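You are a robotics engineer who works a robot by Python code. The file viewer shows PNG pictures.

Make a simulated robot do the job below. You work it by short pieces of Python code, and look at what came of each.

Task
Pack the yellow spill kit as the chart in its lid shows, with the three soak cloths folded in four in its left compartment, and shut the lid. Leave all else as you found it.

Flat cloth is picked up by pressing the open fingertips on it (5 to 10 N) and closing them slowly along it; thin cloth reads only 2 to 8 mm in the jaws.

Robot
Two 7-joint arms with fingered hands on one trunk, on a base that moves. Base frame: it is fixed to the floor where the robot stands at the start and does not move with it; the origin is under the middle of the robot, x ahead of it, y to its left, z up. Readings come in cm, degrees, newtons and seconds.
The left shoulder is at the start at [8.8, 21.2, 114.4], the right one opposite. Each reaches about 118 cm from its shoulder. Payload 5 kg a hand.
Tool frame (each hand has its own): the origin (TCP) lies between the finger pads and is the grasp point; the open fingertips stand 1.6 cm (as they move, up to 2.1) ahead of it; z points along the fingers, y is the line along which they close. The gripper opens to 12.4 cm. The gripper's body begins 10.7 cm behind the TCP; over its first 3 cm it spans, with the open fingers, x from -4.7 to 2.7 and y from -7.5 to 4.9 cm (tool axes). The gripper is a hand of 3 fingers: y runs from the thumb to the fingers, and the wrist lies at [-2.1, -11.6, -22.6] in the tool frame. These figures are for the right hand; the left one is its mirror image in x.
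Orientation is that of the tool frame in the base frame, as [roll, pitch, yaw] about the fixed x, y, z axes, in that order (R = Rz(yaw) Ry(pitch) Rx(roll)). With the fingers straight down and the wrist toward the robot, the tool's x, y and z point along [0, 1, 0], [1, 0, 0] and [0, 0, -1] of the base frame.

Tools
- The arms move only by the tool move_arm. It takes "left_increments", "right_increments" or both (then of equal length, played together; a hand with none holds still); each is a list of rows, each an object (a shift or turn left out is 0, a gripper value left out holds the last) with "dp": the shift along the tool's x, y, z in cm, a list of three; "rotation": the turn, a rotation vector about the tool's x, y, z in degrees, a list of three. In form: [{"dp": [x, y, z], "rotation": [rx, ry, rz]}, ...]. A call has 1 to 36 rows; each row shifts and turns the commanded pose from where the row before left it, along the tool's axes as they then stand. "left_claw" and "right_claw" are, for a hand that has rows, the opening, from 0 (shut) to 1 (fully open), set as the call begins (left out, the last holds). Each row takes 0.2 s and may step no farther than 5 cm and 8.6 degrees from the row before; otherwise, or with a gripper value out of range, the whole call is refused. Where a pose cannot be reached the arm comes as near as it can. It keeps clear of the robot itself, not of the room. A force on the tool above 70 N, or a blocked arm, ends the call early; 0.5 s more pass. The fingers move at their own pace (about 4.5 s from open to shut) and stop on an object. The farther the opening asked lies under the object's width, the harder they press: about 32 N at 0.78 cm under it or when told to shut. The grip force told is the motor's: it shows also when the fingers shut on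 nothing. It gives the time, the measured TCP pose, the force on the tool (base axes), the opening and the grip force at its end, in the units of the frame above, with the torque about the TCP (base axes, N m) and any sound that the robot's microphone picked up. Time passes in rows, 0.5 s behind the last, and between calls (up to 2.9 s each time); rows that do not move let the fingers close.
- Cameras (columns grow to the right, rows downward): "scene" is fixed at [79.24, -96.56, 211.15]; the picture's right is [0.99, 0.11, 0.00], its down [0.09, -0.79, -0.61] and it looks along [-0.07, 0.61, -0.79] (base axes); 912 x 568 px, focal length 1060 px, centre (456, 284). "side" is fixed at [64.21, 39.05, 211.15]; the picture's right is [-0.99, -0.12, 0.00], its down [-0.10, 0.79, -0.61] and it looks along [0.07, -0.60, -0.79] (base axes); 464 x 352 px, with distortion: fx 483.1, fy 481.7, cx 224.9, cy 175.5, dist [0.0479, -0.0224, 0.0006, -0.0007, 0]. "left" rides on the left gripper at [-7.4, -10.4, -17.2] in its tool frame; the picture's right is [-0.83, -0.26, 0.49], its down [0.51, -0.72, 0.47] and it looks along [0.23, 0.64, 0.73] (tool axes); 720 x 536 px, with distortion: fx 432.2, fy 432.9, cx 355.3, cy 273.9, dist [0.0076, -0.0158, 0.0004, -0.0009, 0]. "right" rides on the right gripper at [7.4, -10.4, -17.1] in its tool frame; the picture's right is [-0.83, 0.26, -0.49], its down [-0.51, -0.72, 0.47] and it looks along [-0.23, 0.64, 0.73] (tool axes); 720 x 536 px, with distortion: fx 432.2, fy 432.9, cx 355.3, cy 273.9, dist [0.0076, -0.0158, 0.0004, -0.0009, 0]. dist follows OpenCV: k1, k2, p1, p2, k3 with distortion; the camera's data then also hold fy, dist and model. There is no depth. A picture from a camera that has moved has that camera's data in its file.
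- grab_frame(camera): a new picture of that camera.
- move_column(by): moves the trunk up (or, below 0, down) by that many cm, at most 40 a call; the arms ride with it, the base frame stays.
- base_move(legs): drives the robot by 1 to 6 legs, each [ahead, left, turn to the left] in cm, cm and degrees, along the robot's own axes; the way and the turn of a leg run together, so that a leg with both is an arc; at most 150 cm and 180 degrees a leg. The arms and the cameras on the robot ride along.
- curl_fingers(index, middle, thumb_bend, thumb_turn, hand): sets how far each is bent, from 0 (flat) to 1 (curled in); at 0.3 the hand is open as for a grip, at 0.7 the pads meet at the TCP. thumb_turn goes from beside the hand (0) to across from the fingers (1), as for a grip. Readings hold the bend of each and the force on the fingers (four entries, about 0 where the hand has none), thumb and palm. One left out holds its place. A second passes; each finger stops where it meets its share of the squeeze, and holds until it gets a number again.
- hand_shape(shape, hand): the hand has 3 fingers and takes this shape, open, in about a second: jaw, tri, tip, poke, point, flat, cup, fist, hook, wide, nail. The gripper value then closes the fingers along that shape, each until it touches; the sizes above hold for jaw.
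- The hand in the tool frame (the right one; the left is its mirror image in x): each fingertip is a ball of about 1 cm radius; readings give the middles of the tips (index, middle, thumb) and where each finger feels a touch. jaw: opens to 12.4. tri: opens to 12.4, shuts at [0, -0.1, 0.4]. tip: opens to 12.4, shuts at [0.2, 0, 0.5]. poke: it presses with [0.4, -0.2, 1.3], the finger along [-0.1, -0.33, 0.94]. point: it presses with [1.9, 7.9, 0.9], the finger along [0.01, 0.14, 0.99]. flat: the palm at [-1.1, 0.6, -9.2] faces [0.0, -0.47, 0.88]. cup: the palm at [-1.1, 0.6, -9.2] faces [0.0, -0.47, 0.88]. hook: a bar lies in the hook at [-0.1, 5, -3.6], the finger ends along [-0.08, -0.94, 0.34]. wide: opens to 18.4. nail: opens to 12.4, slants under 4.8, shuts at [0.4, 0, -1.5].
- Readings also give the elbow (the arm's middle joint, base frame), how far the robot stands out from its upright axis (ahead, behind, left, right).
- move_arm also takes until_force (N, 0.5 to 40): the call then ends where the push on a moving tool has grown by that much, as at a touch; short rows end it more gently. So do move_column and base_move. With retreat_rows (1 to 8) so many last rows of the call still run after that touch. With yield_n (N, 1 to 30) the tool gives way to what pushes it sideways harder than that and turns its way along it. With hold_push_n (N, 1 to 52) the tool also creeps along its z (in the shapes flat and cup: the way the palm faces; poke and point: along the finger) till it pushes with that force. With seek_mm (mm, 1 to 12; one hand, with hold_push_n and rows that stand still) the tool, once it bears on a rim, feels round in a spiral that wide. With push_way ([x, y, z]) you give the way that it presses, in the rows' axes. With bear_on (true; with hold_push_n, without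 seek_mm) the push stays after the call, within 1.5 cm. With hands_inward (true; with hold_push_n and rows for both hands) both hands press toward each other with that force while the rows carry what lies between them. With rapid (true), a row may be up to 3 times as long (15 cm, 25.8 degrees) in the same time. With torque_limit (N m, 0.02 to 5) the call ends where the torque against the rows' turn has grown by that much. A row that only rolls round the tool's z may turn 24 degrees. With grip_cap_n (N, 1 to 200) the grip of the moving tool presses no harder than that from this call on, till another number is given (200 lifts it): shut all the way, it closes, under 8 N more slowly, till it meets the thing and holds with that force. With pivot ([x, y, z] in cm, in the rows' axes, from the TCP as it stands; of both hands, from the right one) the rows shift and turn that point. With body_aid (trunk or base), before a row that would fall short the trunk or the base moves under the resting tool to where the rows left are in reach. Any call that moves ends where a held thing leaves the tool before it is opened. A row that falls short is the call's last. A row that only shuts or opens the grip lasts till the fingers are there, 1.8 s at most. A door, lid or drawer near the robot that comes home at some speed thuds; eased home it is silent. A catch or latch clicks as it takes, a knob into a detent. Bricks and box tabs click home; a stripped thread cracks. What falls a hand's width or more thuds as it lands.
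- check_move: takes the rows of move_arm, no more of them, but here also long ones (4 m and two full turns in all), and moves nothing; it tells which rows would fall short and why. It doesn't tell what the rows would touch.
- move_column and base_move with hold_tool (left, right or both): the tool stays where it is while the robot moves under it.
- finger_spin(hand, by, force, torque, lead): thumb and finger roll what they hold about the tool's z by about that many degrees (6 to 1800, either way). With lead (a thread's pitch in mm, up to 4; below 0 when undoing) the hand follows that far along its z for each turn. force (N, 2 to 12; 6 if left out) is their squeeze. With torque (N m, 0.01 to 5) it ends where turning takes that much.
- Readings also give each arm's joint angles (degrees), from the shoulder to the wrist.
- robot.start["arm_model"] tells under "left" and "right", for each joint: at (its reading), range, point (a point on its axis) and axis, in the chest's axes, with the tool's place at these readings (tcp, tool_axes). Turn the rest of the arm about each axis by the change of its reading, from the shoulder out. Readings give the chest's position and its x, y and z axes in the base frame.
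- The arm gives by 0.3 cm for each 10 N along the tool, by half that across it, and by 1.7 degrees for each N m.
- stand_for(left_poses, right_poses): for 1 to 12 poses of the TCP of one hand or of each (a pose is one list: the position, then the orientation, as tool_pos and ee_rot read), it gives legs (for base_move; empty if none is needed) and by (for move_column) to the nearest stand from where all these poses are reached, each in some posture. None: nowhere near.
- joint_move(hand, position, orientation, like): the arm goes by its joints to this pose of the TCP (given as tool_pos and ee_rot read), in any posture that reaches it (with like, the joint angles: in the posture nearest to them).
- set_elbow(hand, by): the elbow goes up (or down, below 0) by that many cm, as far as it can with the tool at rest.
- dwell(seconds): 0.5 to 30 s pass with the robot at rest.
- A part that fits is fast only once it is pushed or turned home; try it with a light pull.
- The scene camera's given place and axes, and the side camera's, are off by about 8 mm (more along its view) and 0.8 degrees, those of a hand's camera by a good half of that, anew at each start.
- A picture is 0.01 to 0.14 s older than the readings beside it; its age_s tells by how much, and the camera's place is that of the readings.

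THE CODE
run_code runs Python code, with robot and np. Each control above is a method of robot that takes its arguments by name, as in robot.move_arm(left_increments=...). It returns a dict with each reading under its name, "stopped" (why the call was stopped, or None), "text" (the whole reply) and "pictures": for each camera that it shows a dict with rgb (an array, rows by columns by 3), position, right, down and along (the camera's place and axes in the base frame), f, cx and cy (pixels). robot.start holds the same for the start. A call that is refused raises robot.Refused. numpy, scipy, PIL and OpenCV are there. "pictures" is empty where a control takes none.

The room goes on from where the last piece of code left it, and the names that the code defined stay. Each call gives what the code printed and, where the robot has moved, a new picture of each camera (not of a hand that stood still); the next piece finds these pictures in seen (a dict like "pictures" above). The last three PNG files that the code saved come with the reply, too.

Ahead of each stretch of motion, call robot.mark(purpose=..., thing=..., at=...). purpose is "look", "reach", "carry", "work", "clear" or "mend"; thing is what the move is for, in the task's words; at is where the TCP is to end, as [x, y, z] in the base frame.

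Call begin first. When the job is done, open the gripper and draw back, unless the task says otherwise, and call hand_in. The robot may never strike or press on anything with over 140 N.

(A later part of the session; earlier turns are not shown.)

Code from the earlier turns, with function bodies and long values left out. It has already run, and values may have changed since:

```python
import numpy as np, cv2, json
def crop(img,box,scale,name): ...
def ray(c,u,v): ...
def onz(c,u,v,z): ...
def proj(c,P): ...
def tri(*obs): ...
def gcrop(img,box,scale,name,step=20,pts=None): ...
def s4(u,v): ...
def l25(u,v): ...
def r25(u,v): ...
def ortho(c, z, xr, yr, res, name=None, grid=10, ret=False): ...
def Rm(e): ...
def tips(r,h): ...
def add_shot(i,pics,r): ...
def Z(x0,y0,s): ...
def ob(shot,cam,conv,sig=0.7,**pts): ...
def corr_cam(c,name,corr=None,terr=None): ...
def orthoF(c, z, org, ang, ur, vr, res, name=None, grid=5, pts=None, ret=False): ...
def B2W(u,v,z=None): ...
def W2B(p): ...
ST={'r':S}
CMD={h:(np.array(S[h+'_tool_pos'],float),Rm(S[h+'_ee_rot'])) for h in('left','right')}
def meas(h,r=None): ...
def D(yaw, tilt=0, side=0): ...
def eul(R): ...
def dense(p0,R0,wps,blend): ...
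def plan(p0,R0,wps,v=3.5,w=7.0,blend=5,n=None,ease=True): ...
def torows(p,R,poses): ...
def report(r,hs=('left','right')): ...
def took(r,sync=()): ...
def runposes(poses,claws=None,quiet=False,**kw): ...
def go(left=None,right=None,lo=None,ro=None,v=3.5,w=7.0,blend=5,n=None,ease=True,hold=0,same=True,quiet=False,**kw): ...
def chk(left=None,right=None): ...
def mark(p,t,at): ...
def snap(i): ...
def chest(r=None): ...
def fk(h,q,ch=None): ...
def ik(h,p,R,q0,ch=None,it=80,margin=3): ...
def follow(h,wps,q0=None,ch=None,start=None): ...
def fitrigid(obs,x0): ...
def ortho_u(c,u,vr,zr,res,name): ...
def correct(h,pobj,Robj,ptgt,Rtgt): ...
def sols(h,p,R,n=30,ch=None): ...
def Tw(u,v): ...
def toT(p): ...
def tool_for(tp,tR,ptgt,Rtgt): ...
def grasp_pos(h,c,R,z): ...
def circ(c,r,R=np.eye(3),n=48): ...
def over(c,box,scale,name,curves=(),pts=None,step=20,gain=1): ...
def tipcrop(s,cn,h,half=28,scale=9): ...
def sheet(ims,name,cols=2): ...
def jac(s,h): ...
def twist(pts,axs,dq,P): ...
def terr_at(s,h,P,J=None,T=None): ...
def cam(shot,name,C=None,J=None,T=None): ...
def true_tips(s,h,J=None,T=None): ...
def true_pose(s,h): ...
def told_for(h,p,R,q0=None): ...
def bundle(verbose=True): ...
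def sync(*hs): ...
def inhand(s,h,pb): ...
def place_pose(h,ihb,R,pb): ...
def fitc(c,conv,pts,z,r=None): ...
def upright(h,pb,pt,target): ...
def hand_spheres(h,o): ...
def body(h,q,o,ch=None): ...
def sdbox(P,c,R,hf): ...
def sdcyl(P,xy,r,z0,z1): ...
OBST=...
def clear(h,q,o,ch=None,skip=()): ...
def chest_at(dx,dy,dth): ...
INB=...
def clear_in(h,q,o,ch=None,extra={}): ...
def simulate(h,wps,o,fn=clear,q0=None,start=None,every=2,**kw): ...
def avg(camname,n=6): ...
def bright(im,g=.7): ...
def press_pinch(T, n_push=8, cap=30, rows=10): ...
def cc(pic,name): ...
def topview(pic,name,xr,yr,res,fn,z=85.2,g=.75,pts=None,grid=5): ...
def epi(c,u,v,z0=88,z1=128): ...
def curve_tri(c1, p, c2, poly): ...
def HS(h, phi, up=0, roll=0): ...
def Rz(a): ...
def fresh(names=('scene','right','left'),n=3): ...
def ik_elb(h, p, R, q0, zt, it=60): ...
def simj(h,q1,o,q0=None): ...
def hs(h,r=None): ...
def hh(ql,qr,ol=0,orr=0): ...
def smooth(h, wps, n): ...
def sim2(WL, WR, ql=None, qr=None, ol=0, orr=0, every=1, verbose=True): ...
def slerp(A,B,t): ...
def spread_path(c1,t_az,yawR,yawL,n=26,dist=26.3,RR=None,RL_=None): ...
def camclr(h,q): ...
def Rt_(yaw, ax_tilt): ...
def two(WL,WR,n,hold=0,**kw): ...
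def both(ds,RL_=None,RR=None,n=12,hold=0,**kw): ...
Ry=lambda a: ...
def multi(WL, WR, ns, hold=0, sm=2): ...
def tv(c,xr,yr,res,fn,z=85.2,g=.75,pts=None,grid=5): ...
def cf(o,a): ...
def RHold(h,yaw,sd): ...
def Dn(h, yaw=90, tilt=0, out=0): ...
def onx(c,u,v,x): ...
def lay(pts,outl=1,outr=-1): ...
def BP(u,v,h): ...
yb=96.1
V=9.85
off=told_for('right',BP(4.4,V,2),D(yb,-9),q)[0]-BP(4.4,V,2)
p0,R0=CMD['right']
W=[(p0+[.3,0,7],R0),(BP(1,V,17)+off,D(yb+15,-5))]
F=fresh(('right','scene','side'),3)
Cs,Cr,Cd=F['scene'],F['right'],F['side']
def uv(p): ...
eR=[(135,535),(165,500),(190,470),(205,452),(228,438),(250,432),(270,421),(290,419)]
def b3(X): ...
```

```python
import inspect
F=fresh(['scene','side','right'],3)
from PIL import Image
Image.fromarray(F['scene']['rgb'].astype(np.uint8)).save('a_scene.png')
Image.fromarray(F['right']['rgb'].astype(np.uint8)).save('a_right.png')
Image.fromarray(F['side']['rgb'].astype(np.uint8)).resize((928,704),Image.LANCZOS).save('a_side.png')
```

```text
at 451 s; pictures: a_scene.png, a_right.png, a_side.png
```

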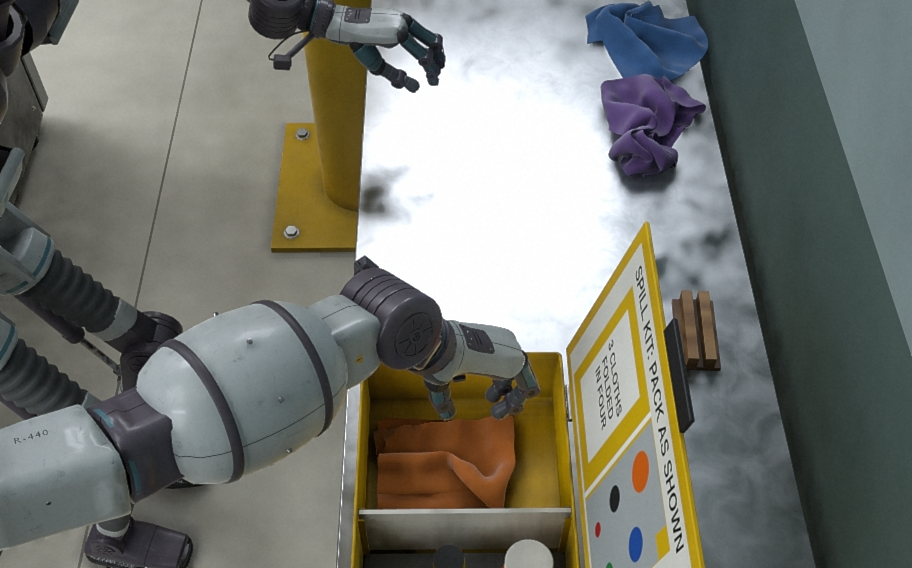

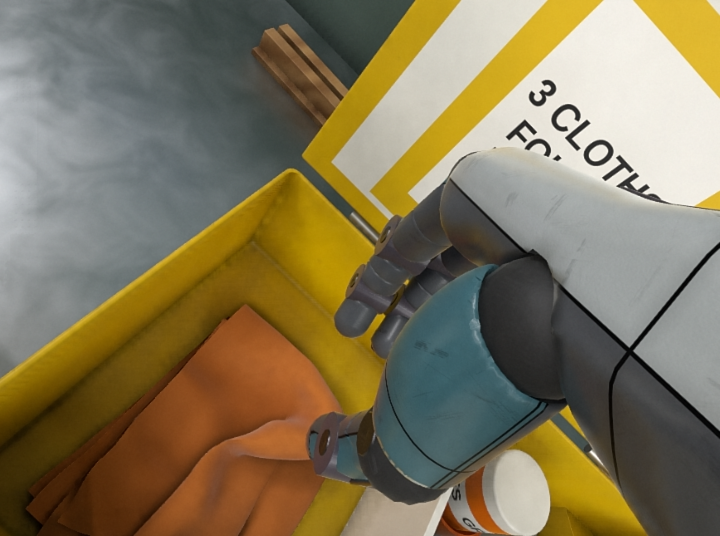

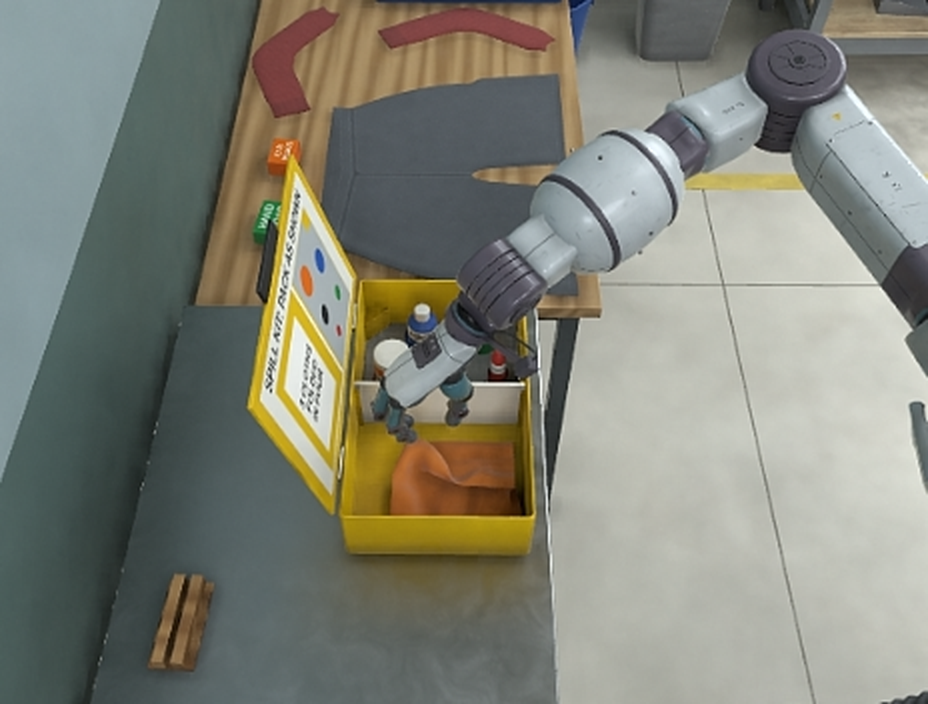

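```python
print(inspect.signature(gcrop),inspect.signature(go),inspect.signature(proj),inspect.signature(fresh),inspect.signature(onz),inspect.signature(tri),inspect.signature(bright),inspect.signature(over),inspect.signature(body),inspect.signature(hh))
def gam(img,g=0.7): return (255*(np.clip(img,0,255)/255.)**g).astype(np.uint8)
Image.fromarray(gam(F['scene']['rgb'][390:530,360:550],.7)).resize((1140,840),Image.BICUBIC).save('a_scene.png')
Image.fromarray(gam(F['side']['rgb'][205:270,180:275],.7)).resize((1140,780),Image.BICUBIC).save('a_side.png')
Image.fromarray(gam(F['right']['rgb'][280:536,0:380],.6)).resize((1140,768),Image.BICUBIC).save('a_right.png')
print(INB.keys(),OBST.keys())
```

```text
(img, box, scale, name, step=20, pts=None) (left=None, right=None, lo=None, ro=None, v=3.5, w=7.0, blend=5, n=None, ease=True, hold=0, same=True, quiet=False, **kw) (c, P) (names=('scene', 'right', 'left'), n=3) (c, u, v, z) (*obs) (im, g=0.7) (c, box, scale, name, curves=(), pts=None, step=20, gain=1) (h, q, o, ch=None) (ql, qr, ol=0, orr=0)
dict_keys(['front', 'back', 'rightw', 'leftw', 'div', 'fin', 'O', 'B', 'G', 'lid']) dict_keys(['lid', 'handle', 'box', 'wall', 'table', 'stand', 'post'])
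at 451 s; pictures: a_scene.png, a_side.png, a_right.png
```

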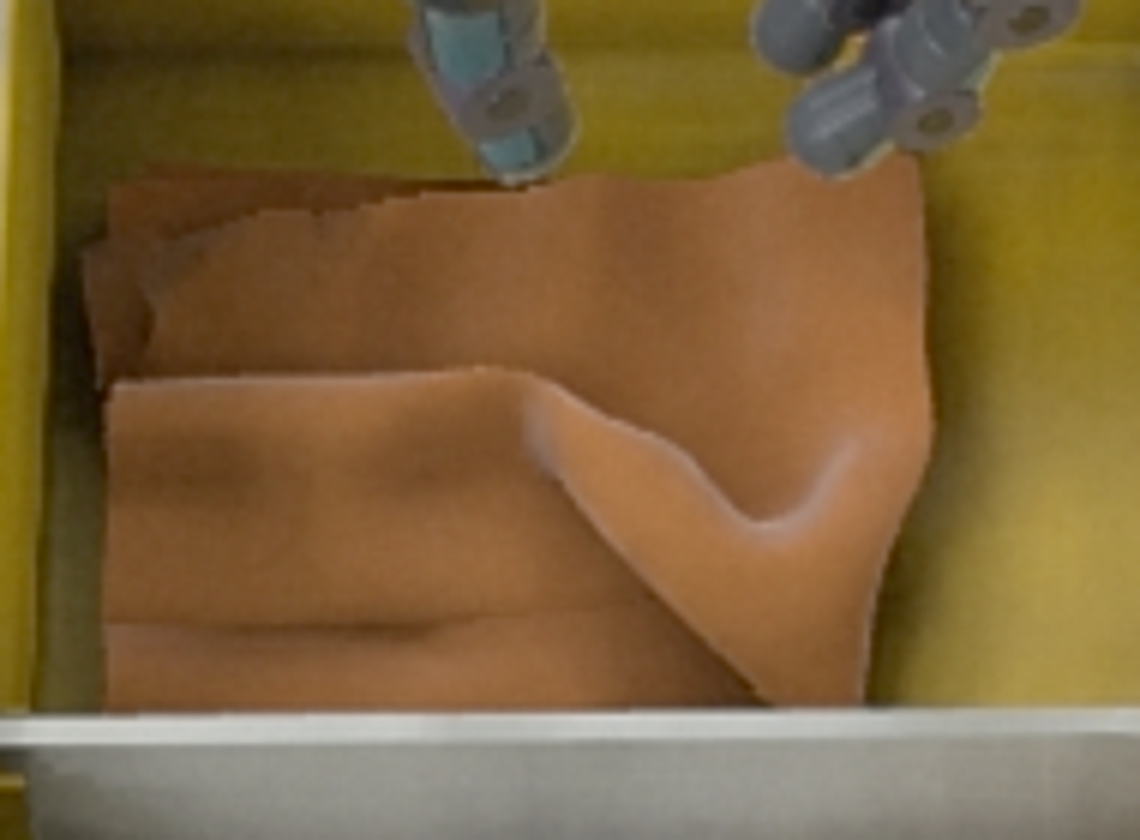

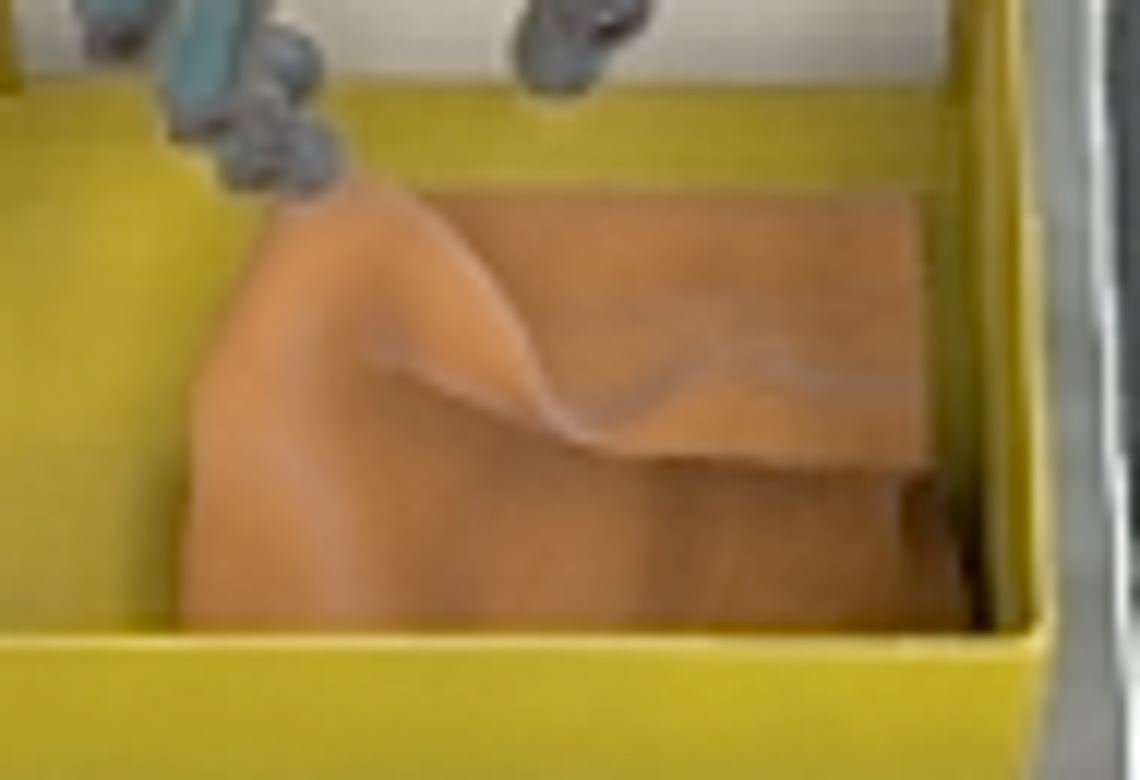

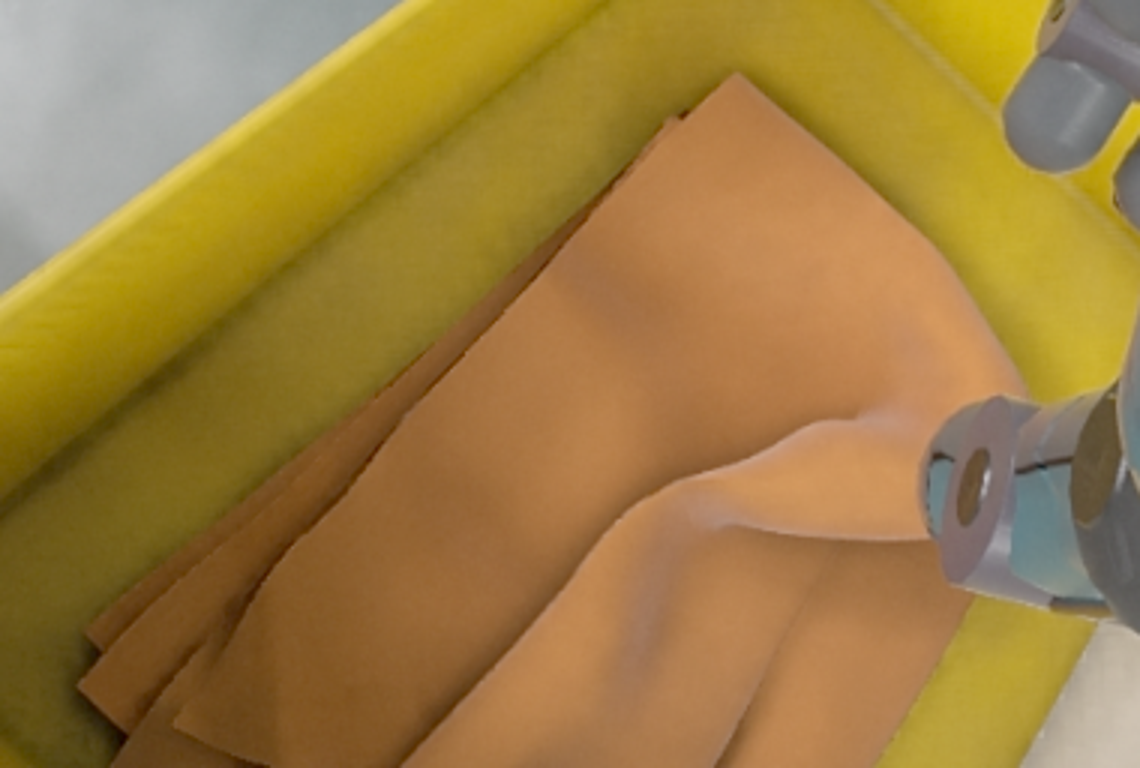

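```python
def tipTCP(u,v,hb,R,tip=(0.2,0,0.5)):
    # TCP such that the middle between the tips is over (u,v), with the ball bottoms at height hb
    return BP(u,v,hb+1.0)-R@np.array(tip)
for yaw,t,s0 in [(96,0,-15),(96,0,-20),(96,-8,-20),(96,0,-25),(105,-5,-20)]:
    W=[]
    for (u,v,hb,sd) in [(-5.3,13.0,7,s0+8),(-5.3,13.4,.8,s0),(-5.3,10.5,.8,s0-5),(-5.5,8.5,1.5,s0-8),(-5.7,6,2.2,s0-10),(-5.7,4,2.0,s0-10),(-5.7,1.7,1.6,s0-10),(-5,2.5,8,s0-5),(-3,8,17,s0)]:
        R=D(yaw,t,sd);W.append((tipTCP(u,v,hb,R),R))
    print(yaw,t,s0);simulate('right',W,3.5,fn=clear_in)
R=D(96,0,-20);print(R.round(2))
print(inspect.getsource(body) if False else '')
Sg=body('right',np.array(ST['r']['right_joint angles'],float),3.5)
p,Rr=meas('right',ST['r']);L=(Sg[:,:3]-p)@Rr
print(np.c_[L,Sg[:,3]][np.linalg.norm(L,axis=1)<26].round(1))
```

```text
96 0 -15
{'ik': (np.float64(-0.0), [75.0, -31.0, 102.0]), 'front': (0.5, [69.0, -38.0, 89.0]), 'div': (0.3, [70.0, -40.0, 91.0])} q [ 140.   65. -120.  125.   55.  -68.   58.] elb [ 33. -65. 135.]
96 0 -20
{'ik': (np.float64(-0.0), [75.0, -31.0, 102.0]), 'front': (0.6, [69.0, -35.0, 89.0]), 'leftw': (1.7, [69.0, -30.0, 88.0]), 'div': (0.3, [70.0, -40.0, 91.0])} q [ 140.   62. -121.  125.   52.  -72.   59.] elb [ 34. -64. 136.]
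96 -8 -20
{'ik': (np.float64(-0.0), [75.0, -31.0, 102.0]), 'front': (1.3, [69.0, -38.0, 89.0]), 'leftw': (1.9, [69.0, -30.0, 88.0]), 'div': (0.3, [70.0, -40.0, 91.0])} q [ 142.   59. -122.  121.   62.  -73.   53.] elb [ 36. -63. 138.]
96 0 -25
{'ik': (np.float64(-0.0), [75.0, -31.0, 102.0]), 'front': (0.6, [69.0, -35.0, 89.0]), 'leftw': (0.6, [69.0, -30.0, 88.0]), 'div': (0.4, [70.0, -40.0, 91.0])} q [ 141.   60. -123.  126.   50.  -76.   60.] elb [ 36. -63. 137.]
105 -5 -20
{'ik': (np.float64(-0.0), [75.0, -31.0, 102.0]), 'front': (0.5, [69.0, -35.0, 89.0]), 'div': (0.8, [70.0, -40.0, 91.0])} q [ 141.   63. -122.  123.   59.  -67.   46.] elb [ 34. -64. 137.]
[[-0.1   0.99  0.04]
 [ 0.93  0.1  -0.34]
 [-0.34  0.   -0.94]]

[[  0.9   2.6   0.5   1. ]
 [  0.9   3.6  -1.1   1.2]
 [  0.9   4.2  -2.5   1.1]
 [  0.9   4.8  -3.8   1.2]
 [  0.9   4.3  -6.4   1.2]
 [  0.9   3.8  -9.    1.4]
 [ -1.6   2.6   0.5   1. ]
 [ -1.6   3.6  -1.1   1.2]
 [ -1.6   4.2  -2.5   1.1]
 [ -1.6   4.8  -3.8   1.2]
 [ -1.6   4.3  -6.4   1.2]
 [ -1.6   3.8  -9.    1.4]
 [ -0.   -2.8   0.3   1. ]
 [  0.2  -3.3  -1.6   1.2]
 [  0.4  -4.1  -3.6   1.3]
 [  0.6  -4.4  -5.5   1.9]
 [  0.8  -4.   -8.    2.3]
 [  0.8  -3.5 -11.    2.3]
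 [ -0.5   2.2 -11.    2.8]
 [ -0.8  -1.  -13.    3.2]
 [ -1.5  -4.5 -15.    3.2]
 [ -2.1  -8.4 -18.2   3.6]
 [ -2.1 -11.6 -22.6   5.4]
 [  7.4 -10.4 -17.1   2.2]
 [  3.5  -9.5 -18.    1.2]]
at 451 s; pictures: none, as the robot has not moved
```

```python
R1=D(98,-3,-20)
mark('mend','orange soak cloth',tipTCP(-5.2,13.5,.8,R1))
r=took(robot.hand_shape(shape='tip',hand='right'));hs('right')
Ra=D(103,-4,-10)
go(right=[(tipTCP(-3,12,14,Ra),Ra),(tipTCP(-5.2,13.2,10.5,R1),R1)],ro=3.6,n=14)
hs('right')
```

```text
right open 11.09 grip 0.0 tips [[-0.03, 7.04, 0.38], [-1.28, -0.49, -5.4], [-0.02, -7.06, 0.22]] d 14.1 8.74 [0.1, 0.0, 0.0, 0.1, 0.0, 0.0]
right pos [ 68.81 -28.53  97.24] rot [-176.8   19.7   99.2] F [ 0.2 -0.1  0.2] T [0.03 0.05 0.01] open 3.47 grip 0.0 elb [ 39. -62. 134.] q [ 134.   57. -123.  128.   48.  -72.   66.]
  | right joints allow a turn about the tool's z of: [100.0, -230.0]
  off target right [-0.   -0.06 -0.4 ]
right open 3.47 grip 0.0 tips [[0.13, 2.69, 0.48], [-1.28, -0.44, -5.62], [0.01, -2.86, 0.43]] d 5.55 6.64 [0.1, 0.0, 0.1, 0.0, 0.0, 0.0]
at 456 s; pictures: scene, right, side
```

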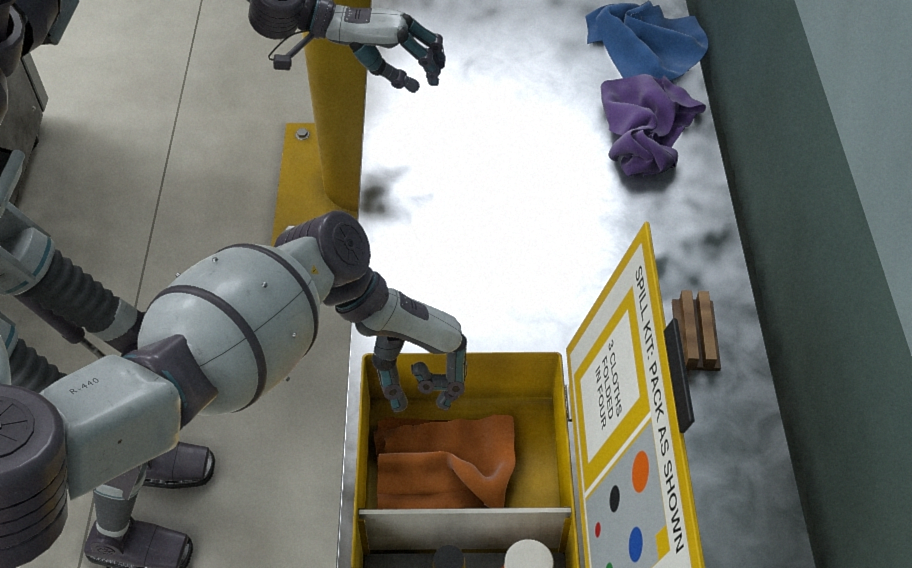

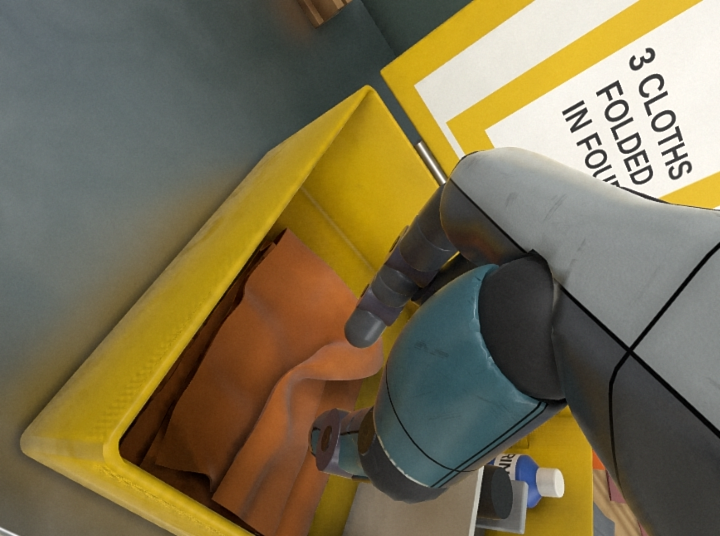

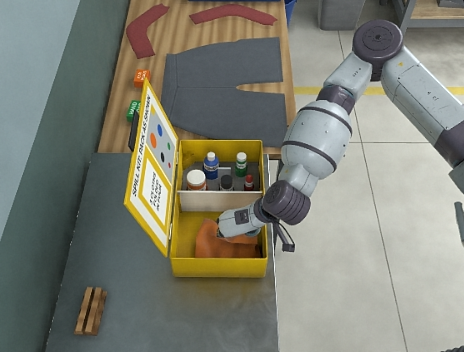

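```python
F0=fresh(['scene','right'],3)
go(right=[(tipTCP(-5.2,13.5,2.2,R1),R1)],v=2.5,quiet=True)
r=go(right=[(tipTCP(-5.2,13.5,-.2,R1),R1)],v=.25,ease=False,until_force=1.5)
print([b3(t) for t in tips(r,'right')],r['right_finger forces'])
F=fresh(['scene','side','right'],3)
Image.fromarray(gam(F0['right']['rgb'][220:536,110:420],.6)).resize((930,948),Image.BICUBIC).save('a0.png')
Image.fromarray(gam(F['scene']['rgb'][390:530,360:550],.7)).resize((1140,840),Image.BICUBIC).save('a_scene.png')
Image.fromarray(gam(F['right']['rgb'][220:536,150:460],.6)).resize((930,948),Image.BICUBIC).save('a_right.png')
```

```text
STOPPED: stopped in row 7 (right hand): the force on the tool changed by as much as was asked; the commanded pose now lies on the row's line, as far along as the tool got
right pos [ 68.79 -28.21  87.9 ] rot [-176.9   19.8   99.1] F [-0.3  0.   2.7] T [ 0.    0.02 -0.02] open 3.28 grip 0.1 elb [ 41. -61. 129.] q [ 123.   55. -123.  124.   37.  -70.   72.]
  | right joints allow a turn about the tool's z of: [100.0, -230.0] | stopped in row 7 (right hand): the force on the tool changed by as much as was asked; the commanded pose now lies on the row's line, as far along as the tool got
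  off target right [ 0.01 -0.03  0.96]
[[-2.5, 13.5, 1.7], [-5.3, 14.1, 8.0], [-8.0, 13.2, 2.0]] [0.1, 0.0, 0.1, 0.1, 0.1, 0.0]
at 459 s; pictures: scene, right, side, a0.png, a_scene.png, a_right.png
```

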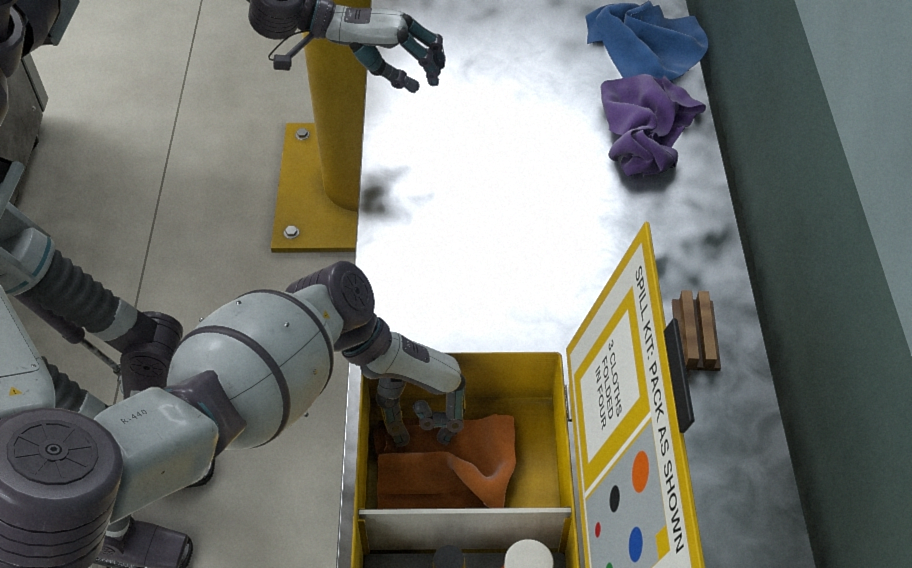

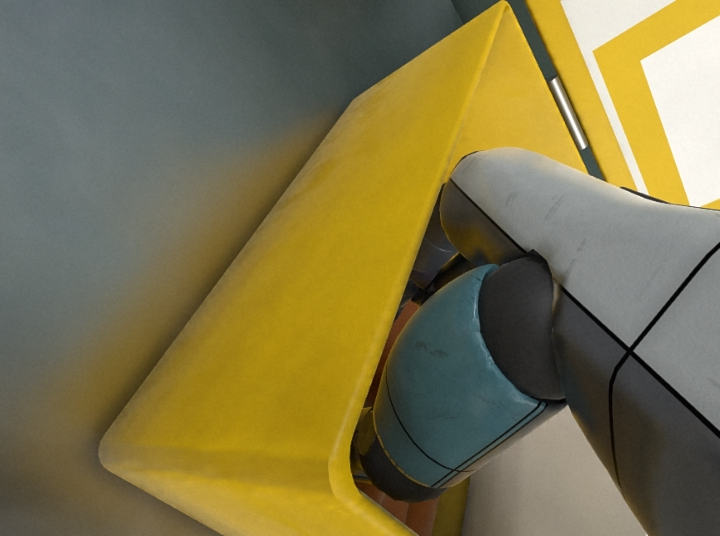

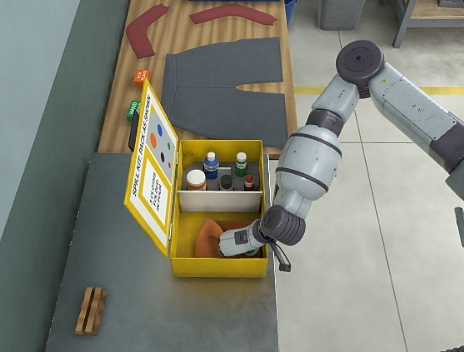

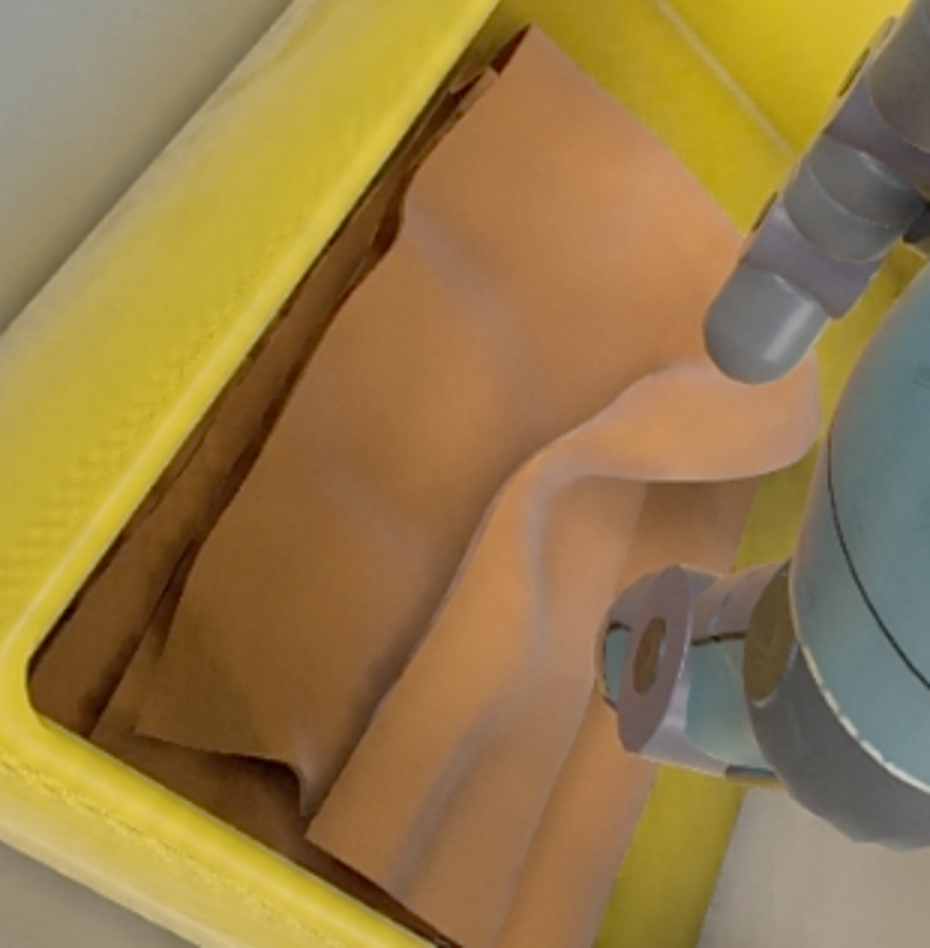

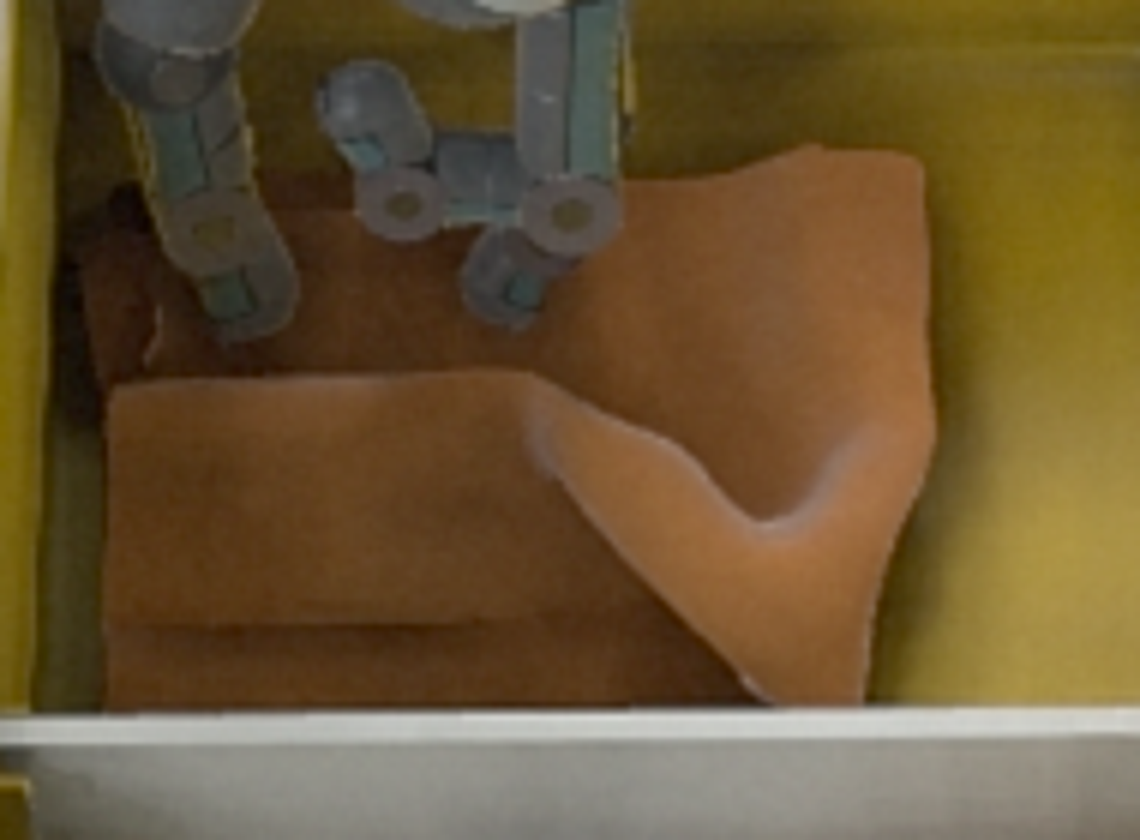

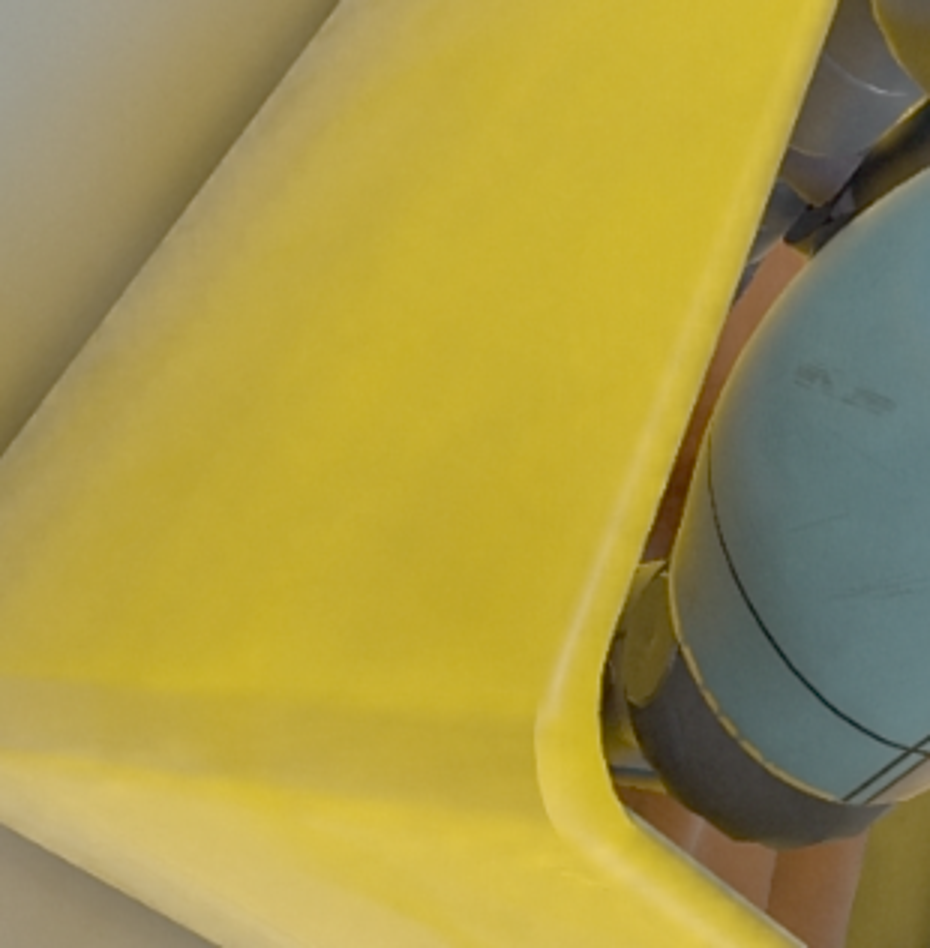

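```python
mark('mend','orange soak cloth',tipTCP(-5.2,1.8,1.7,D(98,-3,-30)))
W=[]
for (u,v,hb,sd) in [(-5.2,13.3,1.0,-20),(-5.2,10.6,1.0,-26),(-5.2,8.6,1.5,-30)]:
    R=D(98,-1,sd);W.append((tipTCP(u,v,hb,R),R))
r=go(right=W,v=.7,w=3,blend=.5,ease=False)
print([b3(t) for t in tips(r,'right')],r['right_finger forces'])
F=fresh(['scene','side','right'],3)
Image.fromarray(gam(F['scene']['rgb'][390:530,360:550],.6)).resize((1140,840),Image.BICUBIC).save('a_scene.png')
Image.fromarray(gam(F['side']['rgb'][205:270,180:275],.7)).resize((1140,780),Image.BICUBIC).save('a_side.png')
```

```text
right pos [ 69.33 -32.96  88.62] rot [-178.7   30.    98.4] F [0.1 0.5 0.3] T [-0.04  0.04 -0.04] open 3.22 grip 0.0 elb [ 40. -62. 128.] q [ 121.   57. -122.  125.   30.  -78.   67.]
  | right joints allow a turn about the tool's z of: [100.0, -240.0]
[[-2.4, 8.5, 2.4], [-5.5, 10.4, 8.5], [-8.0, 8.4, 2.7]] [0.0, 0.1, 0.0, 0.0, 0.0, 0.1]
at 461 s; pictures: scene, right, side, a_scene.png, a_side.png
```

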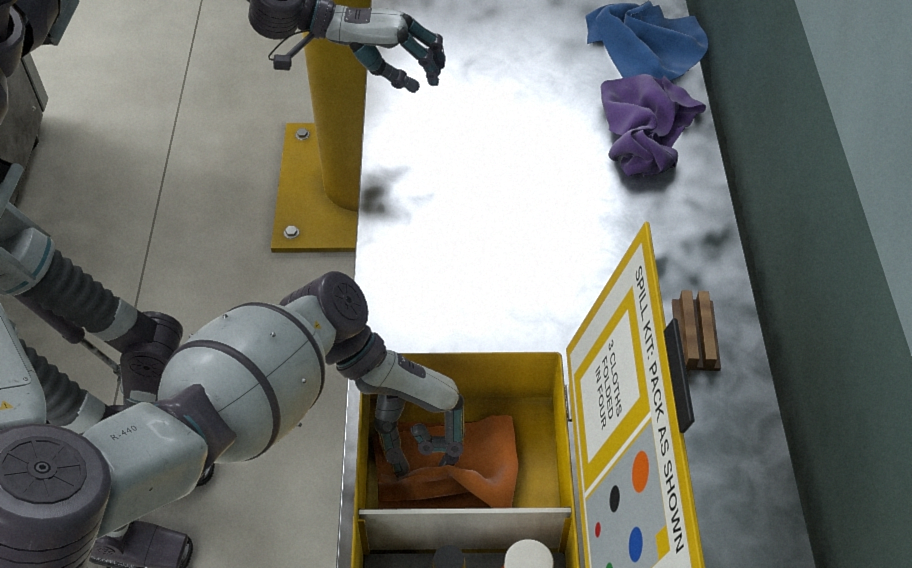

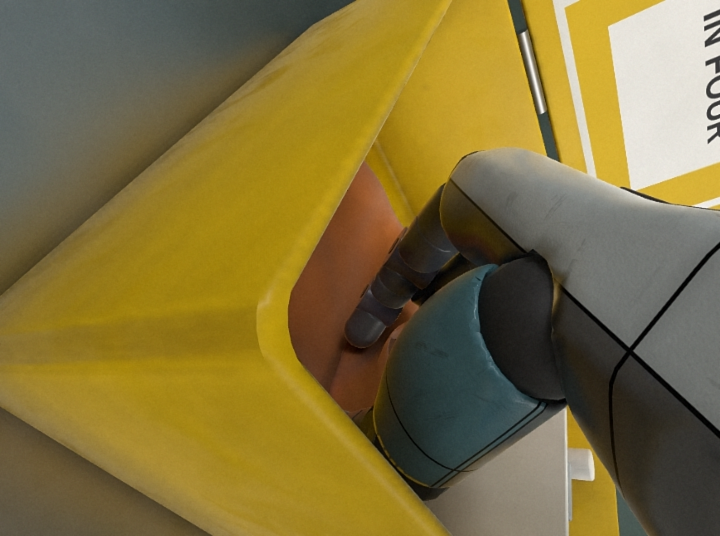

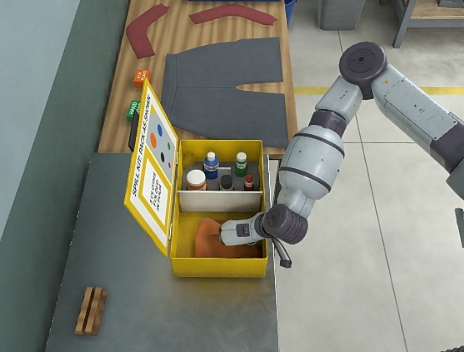

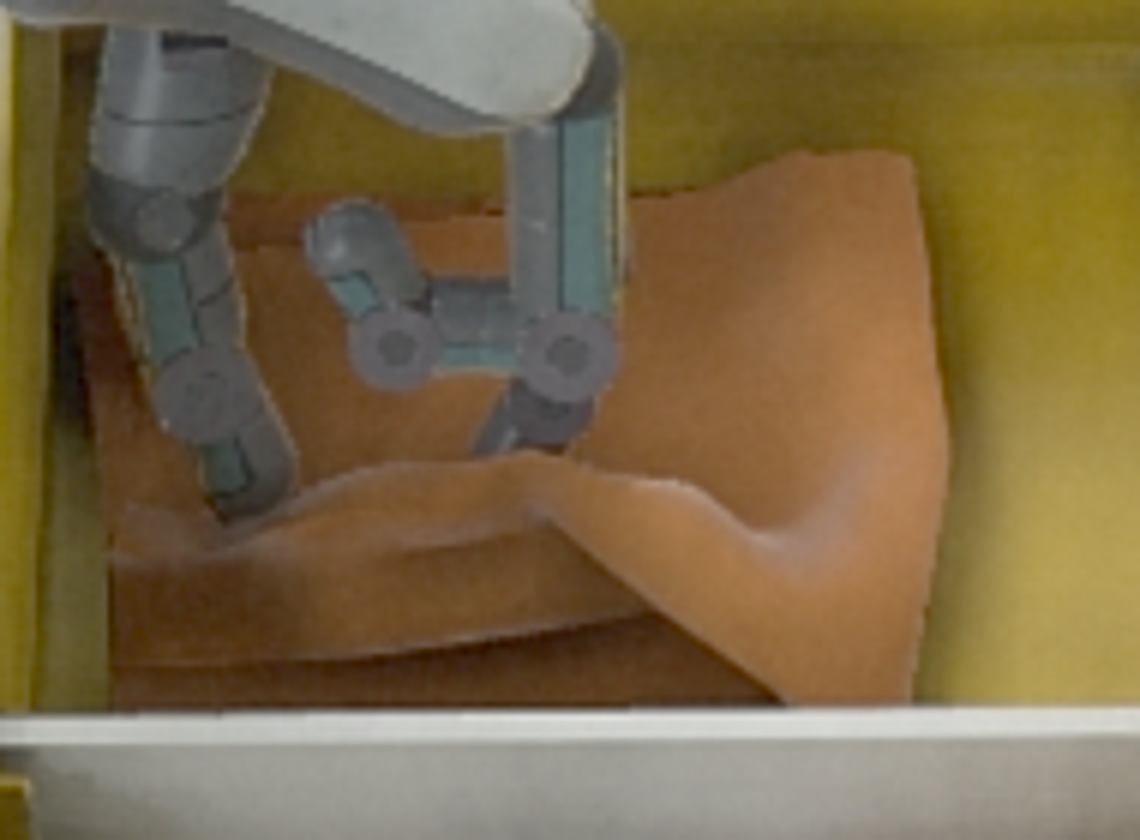

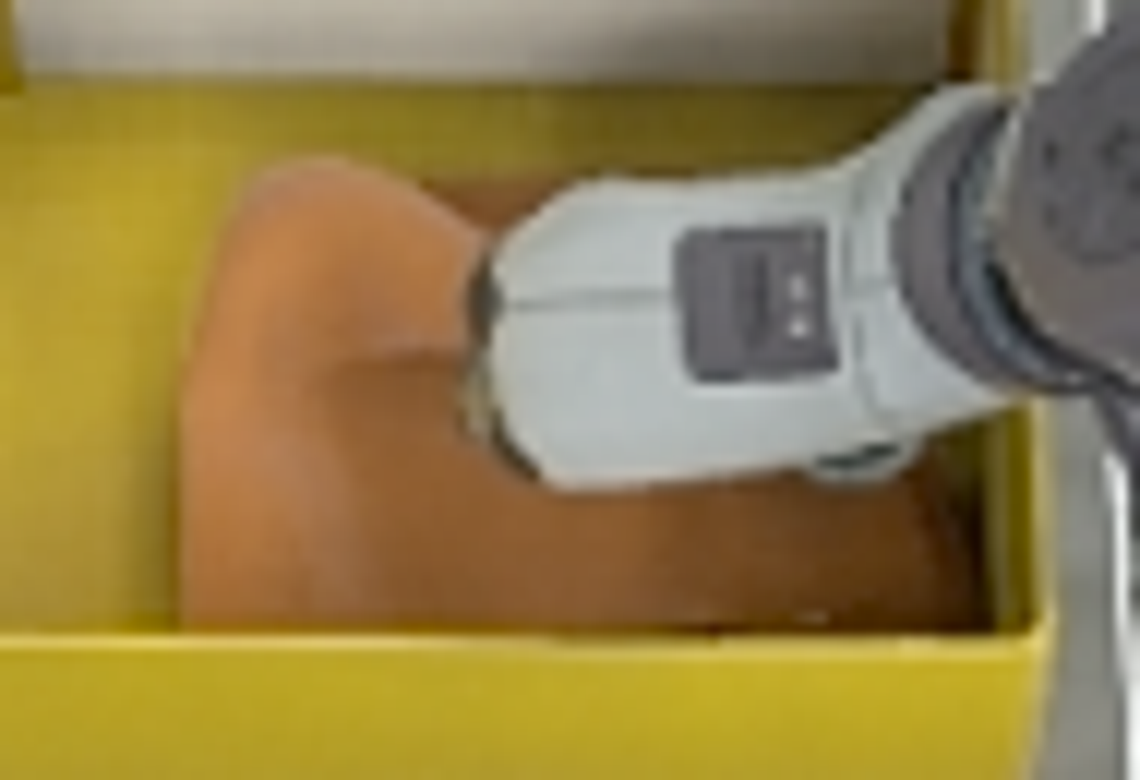

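```python
W=[]
for (u,v,hb,t,sd) in [(-5.2,7,1.7,1,-32),(-5.2,5,2.1,1,-33)]:
    R=D(98,t,sd);W.append((tipTCP(u,v,hb,R),R))
r=go(right=W,v=.8,w=3,blend=.5,ease=False)
print([b3(t) for t in tips(r,'right')],r['right_finger forces'])
F=fresh(['scene','side','right'],3)
Image.fromarray(gam(F['scene']['rgb'][390:530,360:550],.6)).resize((1140,840),Image.BICUBIC).save('a_scene.png')
Image.fromarray(gam(F['side']['rgb'][205:270,180:275],.7)).resize((1140,780),Image.BICUBIC).save('a_side.png')
Image.fromarray(gam(F['right']['rgb'][130:500,200:480],.5)).resize((840,1110),Image.BICUBIC).save('a_right.png')
```

```text
right pos [ 69.64 -36.56  89.2 ] rot [179.2  32.9  97.4] F [-0.3  0.2  0. ] T [-0.01 -0.04 -0.01] open 3.22 grip 0.1 elb [ 38. -63. 128.] q [ 122.   60. -124.  125.   26.  -77.   65.]
  | right joints allow a turn about the tool's z of: [100.0, -240.0]
[[-2.4, 4.9, 3.1], [-5.8, 7.0, 9.0], [-8.1, 4.7, 3.2]] [0.0, 0.1, 0.0, 0.1, 0.1, 0.0]
at 463 s; pictures: scene, right, side, a_scene.png, a_side.png, a_right.png
```

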